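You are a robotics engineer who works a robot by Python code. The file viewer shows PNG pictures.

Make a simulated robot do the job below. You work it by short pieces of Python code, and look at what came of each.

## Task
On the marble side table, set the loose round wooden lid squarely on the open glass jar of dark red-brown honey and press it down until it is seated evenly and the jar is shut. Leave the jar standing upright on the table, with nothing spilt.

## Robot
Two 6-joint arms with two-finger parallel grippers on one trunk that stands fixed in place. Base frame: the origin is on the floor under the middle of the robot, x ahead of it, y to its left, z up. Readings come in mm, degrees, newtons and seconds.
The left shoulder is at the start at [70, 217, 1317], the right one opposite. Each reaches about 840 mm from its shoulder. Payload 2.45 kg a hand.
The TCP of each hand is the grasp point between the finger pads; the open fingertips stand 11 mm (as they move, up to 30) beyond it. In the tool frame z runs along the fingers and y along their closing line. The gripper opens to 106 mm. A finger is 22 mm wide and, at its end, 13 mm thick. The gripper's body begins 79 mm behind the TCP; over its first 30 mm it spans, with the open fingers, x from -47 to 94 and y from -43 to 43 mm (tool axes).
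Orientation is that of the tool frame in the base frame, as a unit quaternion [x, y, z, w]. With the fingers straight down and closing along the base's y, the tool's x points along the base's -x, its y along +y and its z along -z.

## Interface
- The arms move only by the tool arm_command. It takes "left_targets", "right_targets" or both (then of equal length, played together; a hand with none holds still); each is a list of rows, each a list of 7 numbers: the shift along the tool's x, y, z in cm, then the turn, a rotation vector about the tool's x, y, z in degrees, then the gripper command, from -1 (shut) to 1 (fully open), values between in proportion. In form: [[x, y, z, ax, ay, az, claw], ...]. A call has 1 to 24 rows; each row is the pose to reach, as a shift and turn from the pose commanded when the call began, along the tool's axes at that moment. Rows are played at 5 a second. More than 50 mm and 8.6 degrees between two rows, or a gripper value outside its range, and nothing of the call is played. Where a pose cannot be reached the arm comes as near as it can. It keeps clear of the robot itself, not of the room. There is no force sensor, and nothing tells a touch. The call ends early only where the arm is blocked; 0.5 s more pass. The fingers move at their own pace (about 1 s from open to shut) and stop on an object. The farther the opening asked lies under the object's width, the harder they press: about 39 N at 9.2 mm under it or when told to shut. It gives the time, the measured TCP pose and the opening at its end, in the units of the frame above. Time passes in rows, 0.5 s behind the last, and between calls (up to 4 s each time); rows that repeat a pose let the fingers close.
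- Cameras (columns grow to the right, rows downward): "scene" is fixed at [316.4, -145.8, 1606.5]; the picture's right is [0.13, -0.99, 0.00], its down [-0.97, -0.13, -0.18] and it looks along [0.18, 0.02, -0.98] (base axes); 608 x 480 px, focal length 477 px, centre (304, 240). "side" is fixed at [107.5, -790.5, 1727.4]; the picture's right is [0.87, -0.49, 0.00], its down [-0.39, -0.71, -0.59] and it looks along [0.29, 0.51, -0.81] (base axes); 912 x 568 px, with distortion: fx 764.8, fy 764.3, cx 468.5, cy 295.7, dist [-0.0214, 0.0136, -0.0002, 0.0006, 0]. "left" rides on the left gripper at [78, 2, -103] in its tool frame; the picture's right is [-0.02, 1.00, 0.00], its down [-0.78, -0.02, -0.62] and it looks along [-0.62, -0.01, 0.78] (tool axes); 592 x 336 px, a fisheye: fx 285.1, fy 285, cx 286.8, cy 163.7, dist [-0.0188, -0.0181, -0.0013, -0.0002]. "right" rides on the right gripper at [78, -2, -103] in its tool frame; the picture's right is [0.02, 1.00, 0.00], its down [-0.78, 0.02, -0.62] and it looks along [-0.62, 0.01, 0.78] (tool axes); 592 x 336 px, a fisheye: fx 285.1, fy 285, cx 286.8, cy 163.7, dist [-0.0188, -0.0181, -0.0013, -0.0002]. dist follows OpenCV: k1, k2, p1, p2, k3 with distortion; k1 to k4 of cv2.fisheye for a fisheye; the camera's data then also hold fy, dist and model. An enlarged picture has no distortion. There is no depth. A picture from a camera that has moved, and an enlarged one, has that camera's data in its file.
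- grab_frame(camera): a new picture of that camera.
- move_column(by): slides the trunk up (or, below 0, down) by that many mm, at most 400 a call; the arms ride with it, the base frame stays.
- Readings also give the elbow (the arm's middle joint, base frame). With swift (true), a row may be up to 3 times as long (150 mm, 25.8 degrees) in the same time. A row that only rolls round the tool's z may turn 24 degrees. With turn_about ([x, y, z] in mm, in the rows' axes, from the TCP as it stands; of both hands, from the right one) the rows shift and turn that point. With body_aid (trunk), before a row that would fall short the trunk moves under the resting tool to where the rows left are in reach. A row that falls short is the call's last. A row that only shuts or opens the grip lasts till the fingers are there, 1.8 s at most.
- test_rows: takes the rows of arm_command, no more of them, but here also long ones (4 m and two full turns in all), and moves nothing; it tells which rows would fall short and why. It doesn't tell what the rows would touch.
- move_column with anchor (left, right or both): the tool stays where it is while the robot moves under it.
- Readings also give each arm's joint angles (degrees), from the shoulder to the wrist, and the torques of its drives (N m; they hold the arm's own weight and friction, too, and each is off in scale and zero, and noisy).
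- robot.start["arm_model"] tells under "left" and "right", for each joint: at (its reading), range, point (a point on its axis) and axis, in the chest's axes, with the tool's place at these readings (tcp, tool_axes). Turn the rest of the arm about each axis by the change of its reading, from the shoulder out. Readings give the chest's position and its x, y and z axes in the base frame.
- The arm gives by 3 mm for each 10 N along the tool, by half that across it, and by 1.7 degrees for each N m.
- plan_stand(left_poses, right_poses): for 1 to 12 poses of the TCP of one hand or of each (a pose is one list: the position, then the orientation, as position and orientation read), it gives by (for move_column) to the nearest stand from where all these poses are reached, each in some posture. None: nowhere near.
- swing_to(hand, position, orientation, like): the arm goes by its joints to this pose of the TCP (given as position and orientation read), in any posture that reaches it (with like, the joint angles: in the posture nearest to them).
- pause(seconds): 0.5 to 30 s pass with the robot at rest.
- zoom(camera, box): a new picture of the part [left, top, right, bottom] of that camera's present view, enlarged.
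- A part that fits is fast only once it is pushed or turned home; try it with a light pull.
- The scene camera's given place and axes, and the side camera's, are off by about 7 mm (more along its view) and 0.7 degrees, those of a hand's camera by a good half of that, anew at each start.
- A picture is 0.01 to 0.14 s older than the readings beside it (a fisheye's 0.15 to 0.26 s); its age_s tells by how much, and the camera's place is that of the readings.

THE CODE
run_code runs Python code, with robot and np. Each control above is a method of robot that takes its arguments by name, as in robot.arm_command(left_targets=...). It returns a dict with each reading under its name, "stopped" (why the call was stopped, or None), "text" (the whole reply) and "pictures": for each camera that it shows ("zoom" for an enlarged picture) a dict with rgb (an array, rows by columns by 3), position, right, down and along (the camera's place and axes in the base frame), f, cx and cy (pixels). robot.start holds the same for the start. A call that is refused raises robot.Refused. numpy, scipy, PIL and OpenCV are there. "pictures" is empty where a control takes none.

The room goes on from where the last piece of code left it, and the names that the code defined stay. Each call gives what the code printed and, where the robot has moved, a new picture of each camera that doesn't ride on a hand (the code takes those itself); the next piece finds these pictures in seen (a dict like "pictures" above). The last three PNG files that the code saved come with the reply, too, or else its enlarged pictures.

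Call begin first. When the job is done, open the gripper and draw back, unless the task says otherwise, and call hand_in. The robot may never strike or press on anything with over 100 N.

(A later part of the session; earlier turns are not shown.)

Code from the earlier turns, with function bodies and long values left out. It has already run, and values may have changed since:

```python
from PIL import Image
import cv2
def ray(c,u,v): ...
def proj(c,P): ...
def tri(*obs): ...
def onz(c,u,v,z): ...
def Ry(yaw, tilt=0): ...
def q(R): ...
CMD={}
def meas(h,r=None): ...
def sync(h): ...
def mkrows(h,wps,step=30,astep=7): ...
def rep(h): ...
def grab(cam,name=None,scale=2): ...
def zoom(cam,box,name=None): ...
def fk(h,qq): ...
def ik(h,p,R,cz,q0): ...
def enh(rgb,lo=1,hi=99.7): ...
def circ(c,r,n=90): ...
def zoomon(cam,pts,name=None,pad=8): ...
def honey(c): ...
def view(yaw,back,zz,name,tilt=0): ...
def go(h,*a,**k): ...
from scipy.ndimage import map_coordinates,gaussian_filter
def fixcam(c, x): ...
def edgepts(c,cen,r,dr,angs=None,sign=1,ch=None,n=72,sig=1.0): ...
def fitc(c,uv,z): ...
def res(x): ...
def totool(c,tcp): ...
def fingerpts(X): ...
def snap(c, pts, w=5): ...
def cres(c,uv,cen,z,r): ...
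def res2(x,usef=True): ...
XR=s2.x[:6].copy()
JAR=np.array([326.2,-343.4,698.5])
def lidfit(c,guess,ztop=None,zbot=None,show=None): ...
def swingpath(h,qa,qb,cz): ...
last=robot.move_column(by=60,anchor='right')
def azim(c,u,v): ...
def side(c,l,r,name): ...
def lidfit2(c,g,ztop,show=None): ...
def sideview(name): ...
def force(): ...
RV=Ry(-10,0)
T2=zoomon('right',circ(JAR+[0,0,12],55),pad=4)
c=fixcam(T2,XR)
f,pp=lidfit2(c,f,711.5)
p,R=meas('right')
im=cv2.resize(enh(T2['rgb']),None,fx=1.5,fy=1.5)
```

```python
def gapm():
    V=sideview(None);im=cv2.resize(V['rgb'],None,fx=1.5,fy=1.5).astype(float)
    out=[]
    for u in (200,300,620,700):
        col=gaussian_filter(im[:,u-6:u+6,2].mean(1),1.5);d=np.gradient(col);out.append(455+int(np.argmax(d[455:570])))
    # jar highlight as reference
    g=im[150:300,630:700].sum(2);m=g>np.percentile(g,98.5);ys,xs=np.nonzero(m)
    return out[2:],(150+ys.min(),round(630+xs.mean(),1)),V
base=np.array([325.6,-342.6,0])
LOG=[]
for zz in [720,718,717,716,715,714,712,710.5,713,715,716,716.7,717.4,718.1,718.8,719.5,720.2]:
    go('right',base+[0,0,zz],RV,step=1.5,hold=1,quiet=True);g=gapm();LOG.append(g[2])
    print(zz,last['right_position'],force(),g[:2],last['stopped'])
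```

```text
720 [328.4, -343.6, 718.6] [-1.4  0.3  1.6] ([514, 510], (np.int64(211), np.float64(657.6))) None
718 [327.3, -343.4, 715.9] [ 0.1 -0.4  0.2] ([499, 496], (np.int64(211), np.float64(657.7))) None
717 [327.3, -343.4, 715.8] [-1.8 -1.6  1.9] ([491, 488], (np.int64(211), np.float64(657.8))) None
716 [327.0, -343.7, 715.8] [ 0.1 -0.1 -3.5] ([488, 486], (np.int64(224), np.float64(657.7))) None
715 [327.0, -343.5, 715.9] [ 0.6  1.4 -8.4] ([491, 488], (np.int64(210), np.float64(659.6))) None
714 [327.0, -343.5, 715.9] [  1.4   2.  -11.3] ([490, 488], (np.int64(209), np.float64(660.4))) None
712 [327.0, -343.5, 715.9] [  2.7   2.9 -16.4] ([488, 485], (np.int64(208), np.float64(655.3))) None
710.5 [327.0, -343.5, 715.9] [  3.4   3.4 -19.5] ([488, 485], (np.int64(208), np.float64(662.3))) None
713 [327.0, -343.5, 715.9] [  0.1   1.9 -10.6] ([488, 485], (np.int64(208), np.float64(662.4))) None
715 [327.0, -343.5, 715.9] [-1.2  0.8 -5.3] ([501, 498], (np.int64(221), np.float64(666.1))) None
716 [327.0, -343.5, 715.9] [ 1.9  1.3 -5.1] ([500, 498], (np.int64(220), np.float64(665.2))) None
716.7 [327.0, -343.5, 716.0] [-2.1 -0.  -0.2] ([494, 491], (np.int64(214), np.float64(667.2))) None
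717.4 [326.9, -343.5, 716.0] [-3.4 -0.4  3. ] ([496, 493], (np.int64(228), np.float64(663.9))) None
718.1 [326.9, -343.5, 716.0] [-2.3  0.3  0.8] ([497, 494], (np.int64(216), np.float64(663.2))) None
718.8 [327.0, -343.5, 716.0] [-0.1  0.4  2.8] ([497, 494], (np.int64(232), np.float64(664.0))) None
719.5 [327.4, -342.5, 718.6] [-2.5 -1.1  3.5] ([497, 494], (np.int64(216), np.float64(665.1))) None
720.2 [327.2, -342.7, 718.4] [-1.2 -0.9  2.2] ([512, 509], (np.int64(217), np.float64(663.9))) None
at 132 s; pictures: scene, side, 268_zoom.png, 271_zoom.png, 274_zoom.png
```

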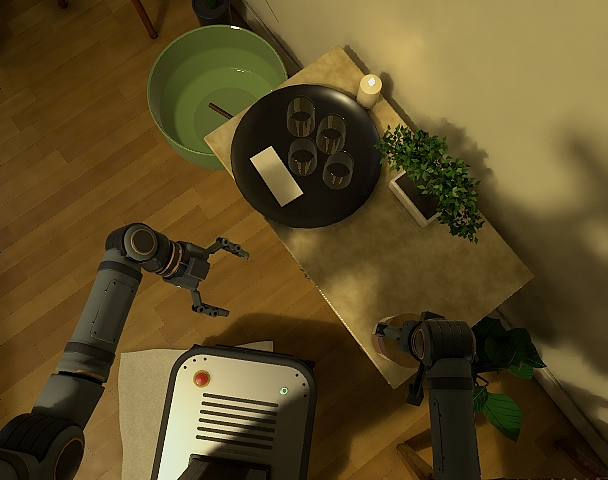

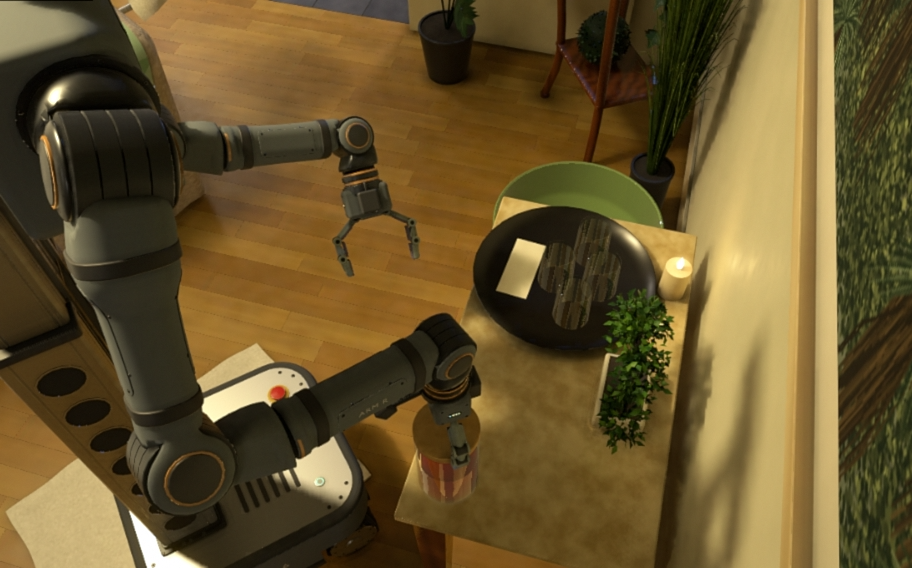

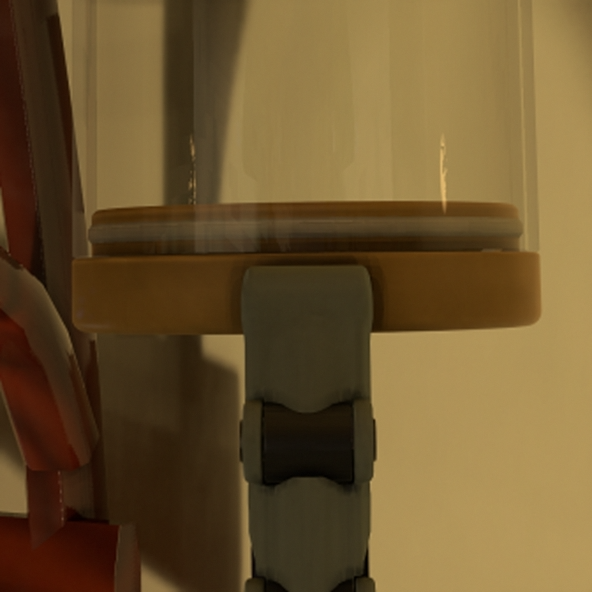

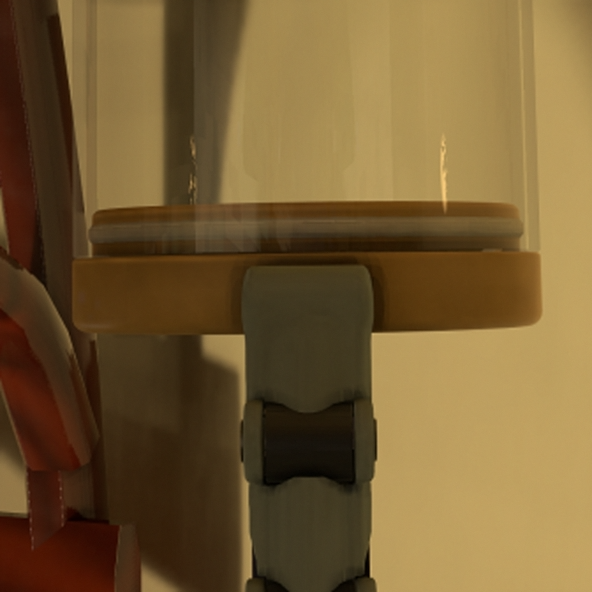

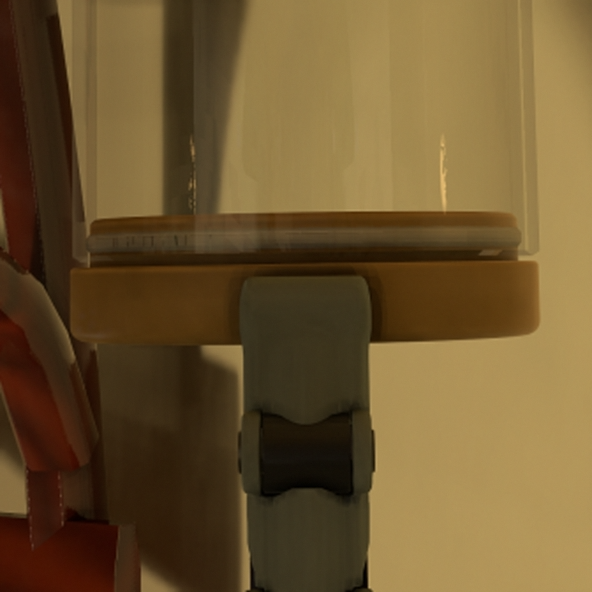

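```python
go('right',base+[0,0,711],RV,step=1.5,hold=2);print(force())
go('right',base+[0,0,714.5],RV,step=1.5,hold=0);print(force())
go('right',c=1.0,hold=3)
go('right',base+[0,0,735],RV,step=6)
go('right',base+[0,0,767],RV,step=16)
go('right',c=-1.0,hold=2)
go('right',[325.0,-343.0,748],RV,step=6,hold=1)
tau0=np.array(last['right_joint torques'])
V20=sideview('a.png')
for zz in [741,735,730,727.5]:
    go('right',[325.0,-343.0,zz],RV,step=1.5,hold=2 if zz>728 else 7);F=force();print('F',F)
    if abs(F[2])>50 or last['stopped']: break
V21=sideview('b.png')
```

```text
right pos [ 328.4 -343.3  716.1] err [ 2.8 -0.7  5.1] rot err [-0.13 -0.22  0.13] w 100.0 stop None
   q [-19.7, 30.4, 0.0, 103.8, 28.5, -82.1, 16.8] tau [1.86, 3.53, -0.24, 4.53, 0.5, 0.65, -0.15] elbow [10.0, -365.2, 1002.6] chest 1254.3
[  0.4   2.4 -12.6]
right pos [ 328.4 -343.3  716.1] err [ 2.8 -0.7  1.6] rot err [-0.13 -0.22  0.13] w 100.0 stop None
   q [-19.9, 30.5, 0.0, 104.1, 28.5, -82.1, 16.9] tau [3.33, 4.79, -0.2, 6.19, 0.12, 0.3, -0.1] elbow [11.3, -367.5, 1005.6] chest 1254.2
[-0.7  1.3 -4.9]
right pos [ 327.3 -342.2  713.4] err [ 1.7  0.4 -1.1] rot err [-0.13 -0.22  0.13] w 106.0 stop None
   q [-20.0, 30.1, 0.0, 103.7, 28.3, -81.8, 16.7] tau [4.99, 6.49, -0.27, 7.3, -0.12, -0.04, -0.14] elbow [10.2, -366.9, 1001.9] chest 1253.6
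right pos [ 327.3 -343.3  734.1] err [ 1.7 -0.7 -0.9] rot err [-0.13 -0.22  0.13] w 106.0 stop None
   q [-21.0, 33.3, 0.0, 107.7, 30.7, -83.8, 19.5] tau [4.75, 6.97, -0.26, 7.5, -0.06, -0.12, -0.1] elbow [9.0, -379.0, 1015.7] chest 1253.6
right pos [ 327.2 -344.   766. ] err [ 1.6 -1.4 -1. ] rot err [-0.13 -0.22  0.13] w 106.0 stop None
   q [-22.3, 39.1, 0.0, 113.2, 35.6, -86.0, 24.2] tau [4.53, 7.29, -0.27, 7.3, -0.06, 0.02, -0.1] elbow [10.8, -404.6, 1031.6] chest 1253.6
right pos [ 327.  -343.5  765.6] err [ 1.4 -0.9 -1.4] rot err [0.   0.   0.13] w 0.0 stop None
   q [-22.1, 39.0, 0.0, 113.0, 35.7, -86.2, 24.0] tau [4.97, 7.35, -0.29, 6.97, -0.12, -0.06, -0.14] elbow [9.2, -405.7, 1027.0] chest 1253.6
right pos [ 325.3 -344.   747. ] err [ 0.3 -1.  -1. ] rot err [-0.28 -0.55  0.24] w 0.0 stop None
   q [-21.8, 35.7, 0.0, 110.1, 32.5, -84.4, 21.4] tau [4.39, 6.97, -0.28, 7.36, -0.17, 0.03, -0.11] elbow [9.2, -390.3, 1019.6] chest 1253.6
right pos [ 326.6 -343.7  742.3] err [ 1.6 -0.7  1.3] rot err [-0.15 -0.45  0.24] w 0.0 stop None
   q [-21.4, 34.7, 0.0, 109.1, 31.8, -84.1, 20.6] tau [4.22, 6.79, -0.21, 5.62, -0.24, 0.01, -0.15] elbow [8.1, -385.7, 1015.4] chest 1253.1
F [ 2.1 -1.2 -6. ]
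right pos [ 326.6 -343.6  742.2] err [ 1.6 -0.6  7.2] rot err [-0.25 -0.21  0.24] w 0.0 stop None
   q [-21.0, 34.3, 0.0, 108.6, 31.5, -84.5, 20.2] tau [0.64, 4.1, -0.26, 2.59, 0.07, 0.64, -0.16] elbow [10.3, -382.5, 1012.7] chest 1254.2
F [  3.1   1.3 -20.9]
right pos [ 326.6 -343.4  742.1] err [ 1.6 -0.4 12.1] rot err [-0.6  -0.29  0.24] w 0.0 stop None
   q [-20.8, 34.0, 0.0, 108.4, 31.1, -84.6, 20.0] tau [-2.19, 1.64, -0.32, -0.3, 0.53, 0.95, -0.19] elbow [10.7, -382.7, 1012.4] chest 1253.3
F [  4.3   3.6 -34.3]
right pos [ 326.6 -343.3  742.1] err [ 1.6 -0.3 14.6] rot err [-0.71 -0.17  0.36] w 0.0 stop None
   q [-20.7, 33.8, 0.0, 108.3, 30.9, -84.7, 19.9] tau [-3.53, -0.04, -0.22, -2.07, 0.8, 1.19, -0.22] elbow [8.5, -379.7, 1014.0] chest 1253.8
F [  5.9   5.2 -43. ]
at 147 s; pictures: scene, side, a.png, b.png
```

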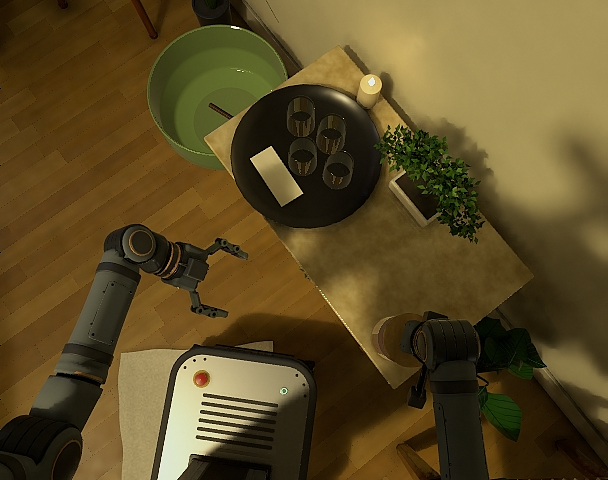

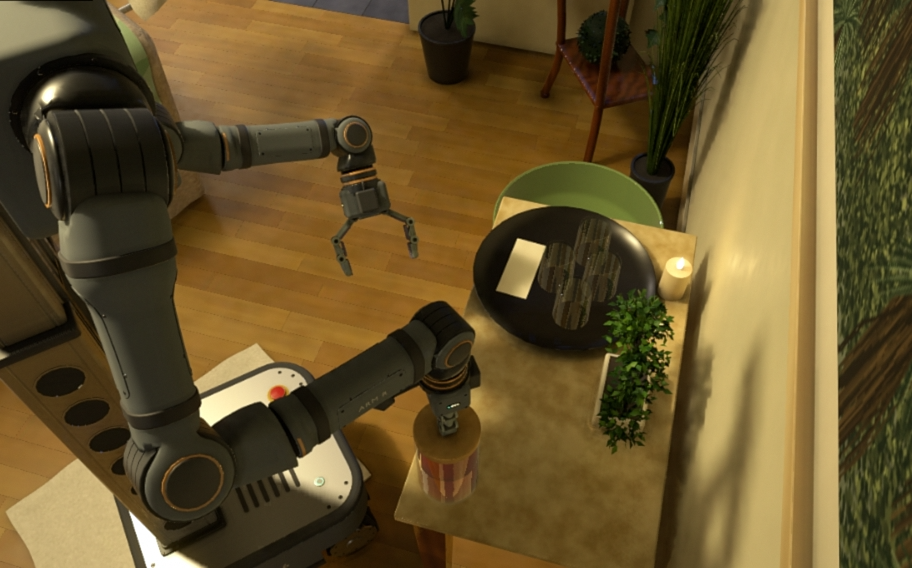

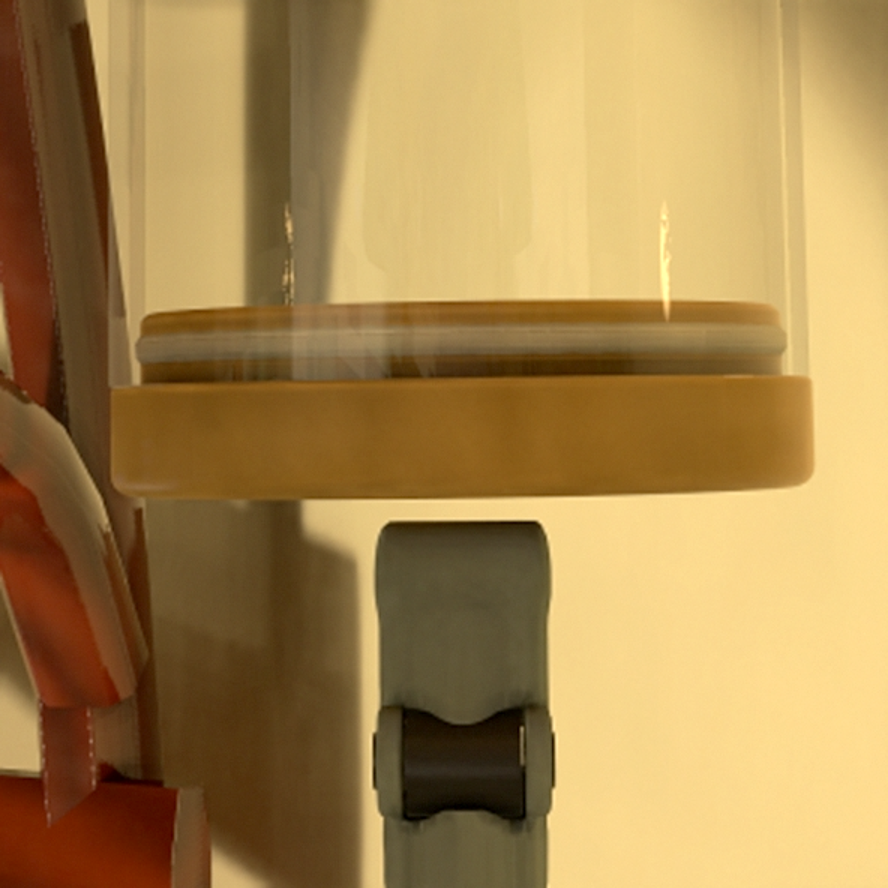

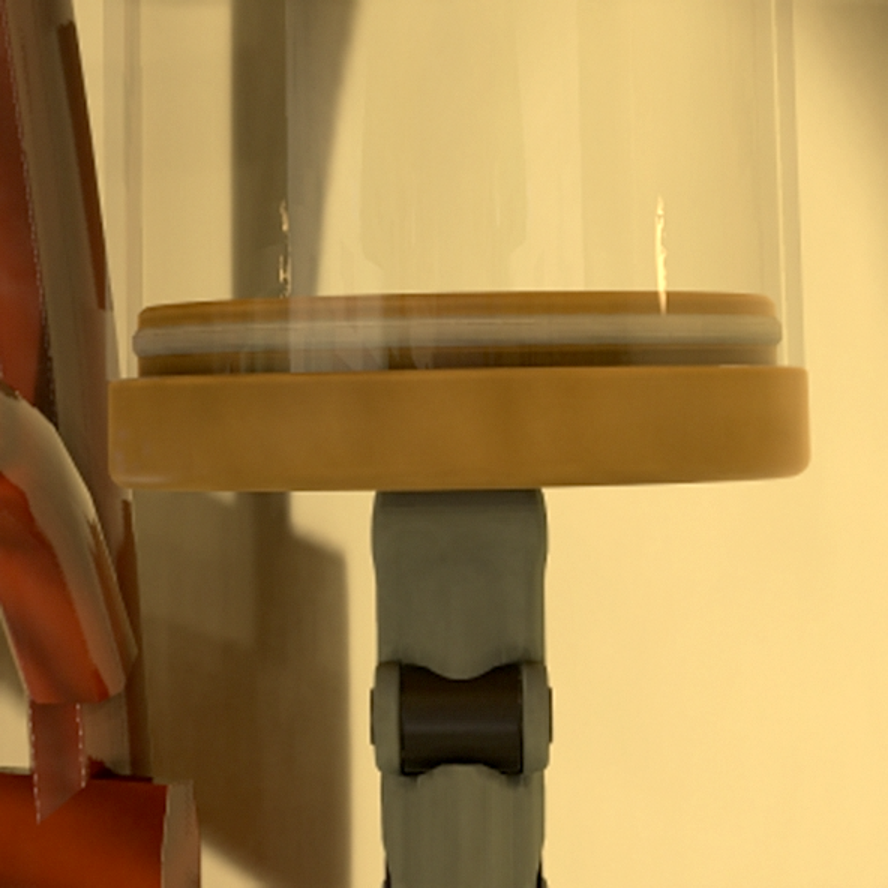

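```python
go('right',[325.0,-343.0,746],RV,step=3)
go('right',[330,-343.0,810],RV,step=20)
go('right',[400,-330,860],Ry(-10),c=1.0,hold=3)
last=robot.pause(seconds=2)
V22=zoomon('left',np.r_[circ(JAR-[0,0,170],60),circ(JAR+[0,0,30],60)],'a.png',pad=2)
V23=sideview('b.png')
go('left',[420,140,760],Ry(-90,15))
zoom('side',[385,385,515,525],'c.png');
```

```text
right pos [ 327.3 -344.7  744.6] err [ 2.3 -1.7 -1.4] rot err [-0.15 -0.45  0.13] w 0.0 stop None
   q [-21.7, 35.3, 0.0, 109.7, 32.2, -84.3, 21.2] tau [4.47, 6.17, -0.28, 7.33, -0.23, -0.14, -0.11] elbow [9.0, -390.2, 1017.6] chest 1254.2
right pos [ 329.9 -344.3  808.1] err [-0.1 -1.3 -1.9] rot err [-0.27 -0.44  0.13] w 0.0 stop None
   q [-22.8, 48.5, 0.0, 119.3, 43.1, -87.4, 31.4] tau [5.14, 8.34, -0.2, 6.5, -0.08, -0.11, -0.12] elbow [21.7, -438.2, 1058.7] chest 1254.2
right pos [ 399.9 -328.8  859.5] err [-0.1  1.2 -0.5] rot err [-0.11  0.01  0.13] w 105.8 stop None
   q [-2.7, 34.8, 0.0, 113.9, 36.1, -106.7, 23.7] tau [8.34, 6.32, -0.3, 7.22, -0.22, 0.05, -0.19] elbow [85.0, -385.0, 1012.5] chest 1254.2
left pos [417.7 140.  759. ] err [-2.3  0.  -1. ] rot err [-0.27 -0.   -0.  ] w 106.0 stop None
   q [-1.2, -3.8, 0.0, 98.6, 11.6, -97.2, -88.6] tau [8.23, -1.82, 0.19, 8.23, 0.3, -0.19, 0.0] elbow [91.1, 195.3, 957.9] chest 1254.0
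at 155 s; pictures: scene, side, a.png, b.png, c.png
```

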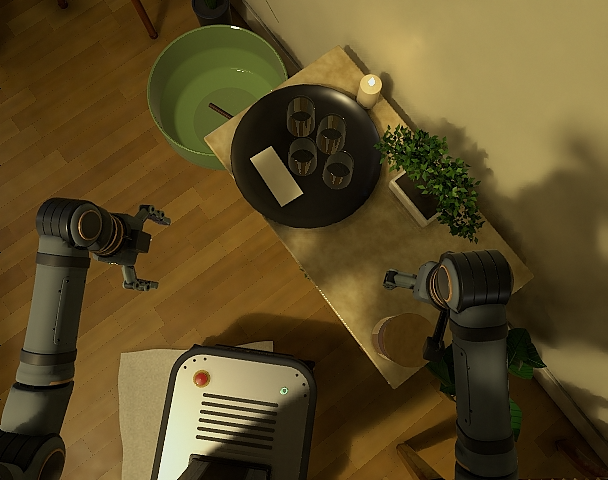

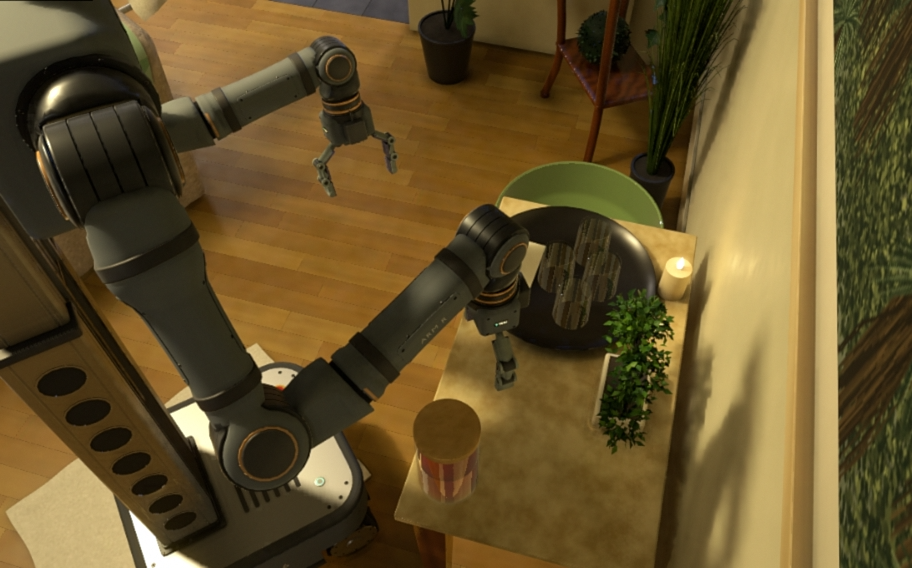

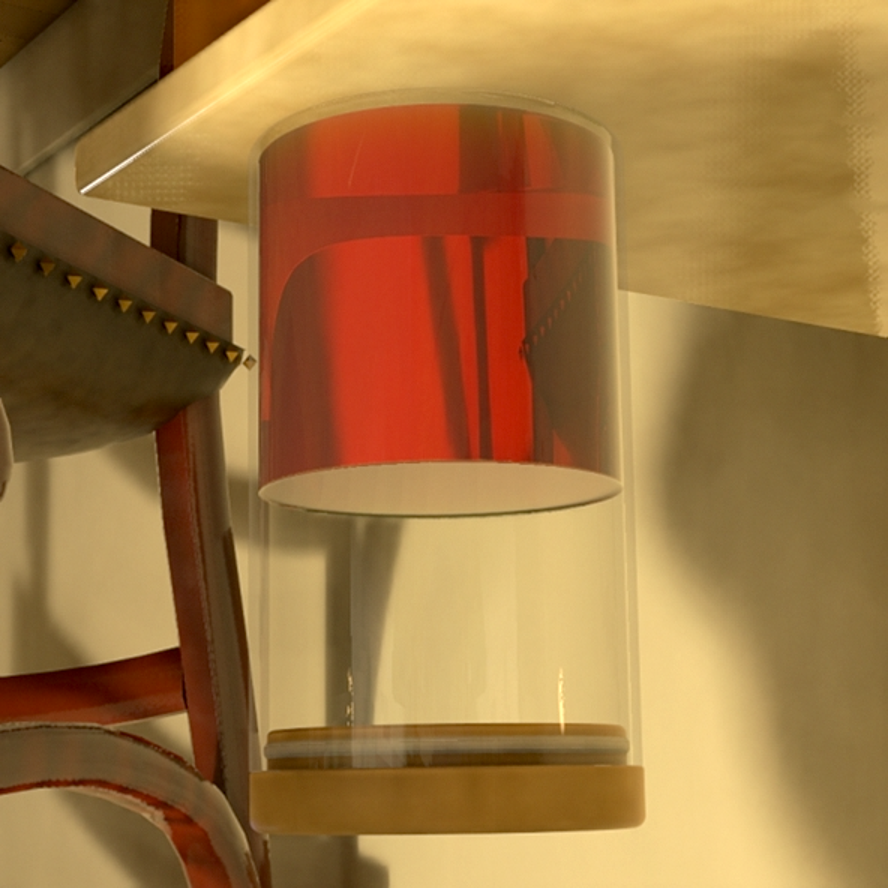

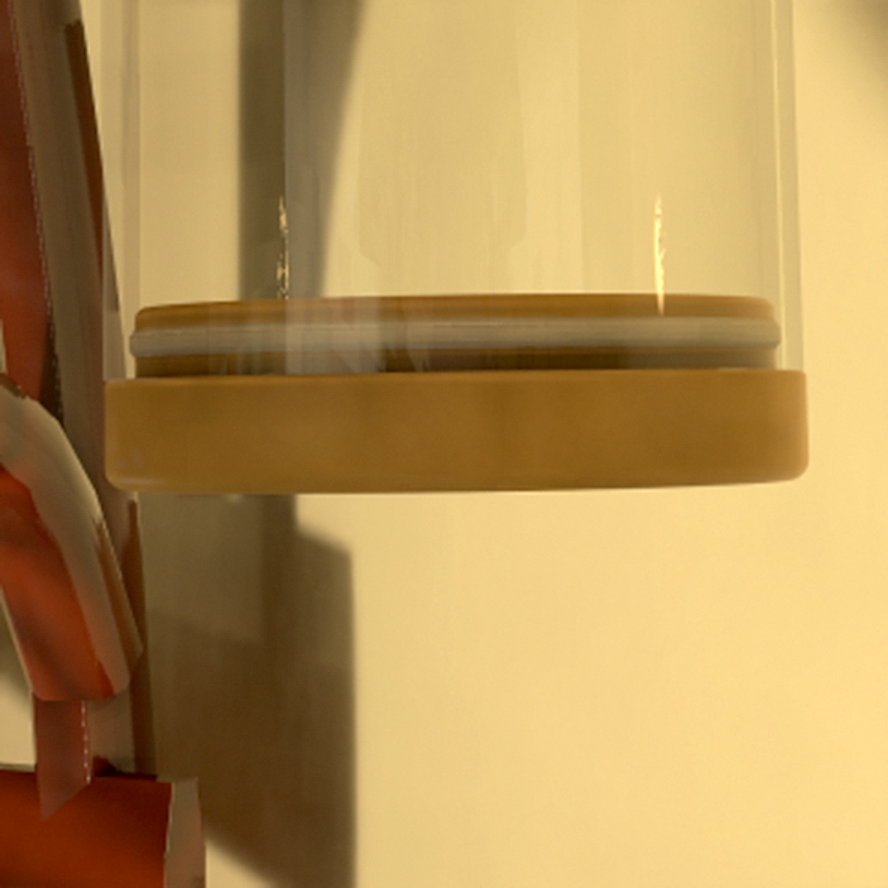

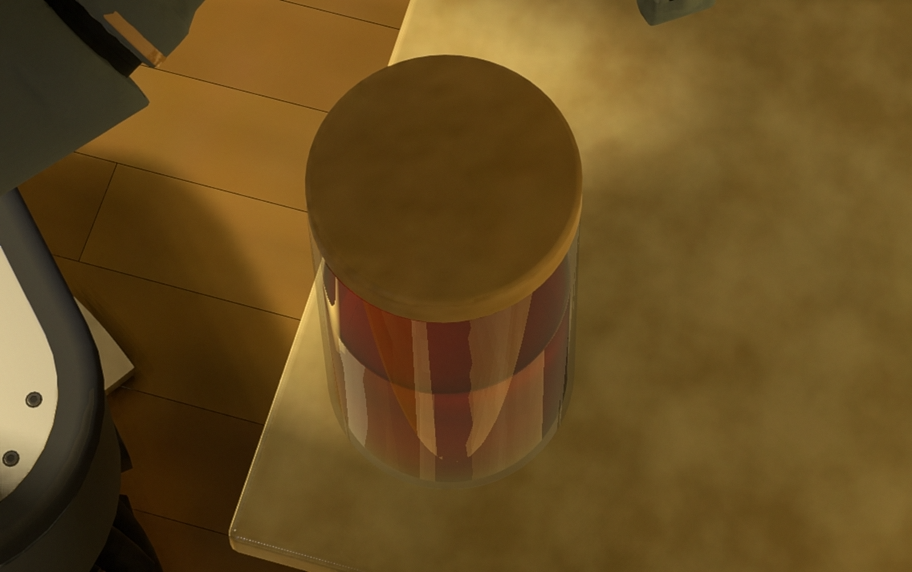

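Request:
hand_in()

```text
Handed in.
```

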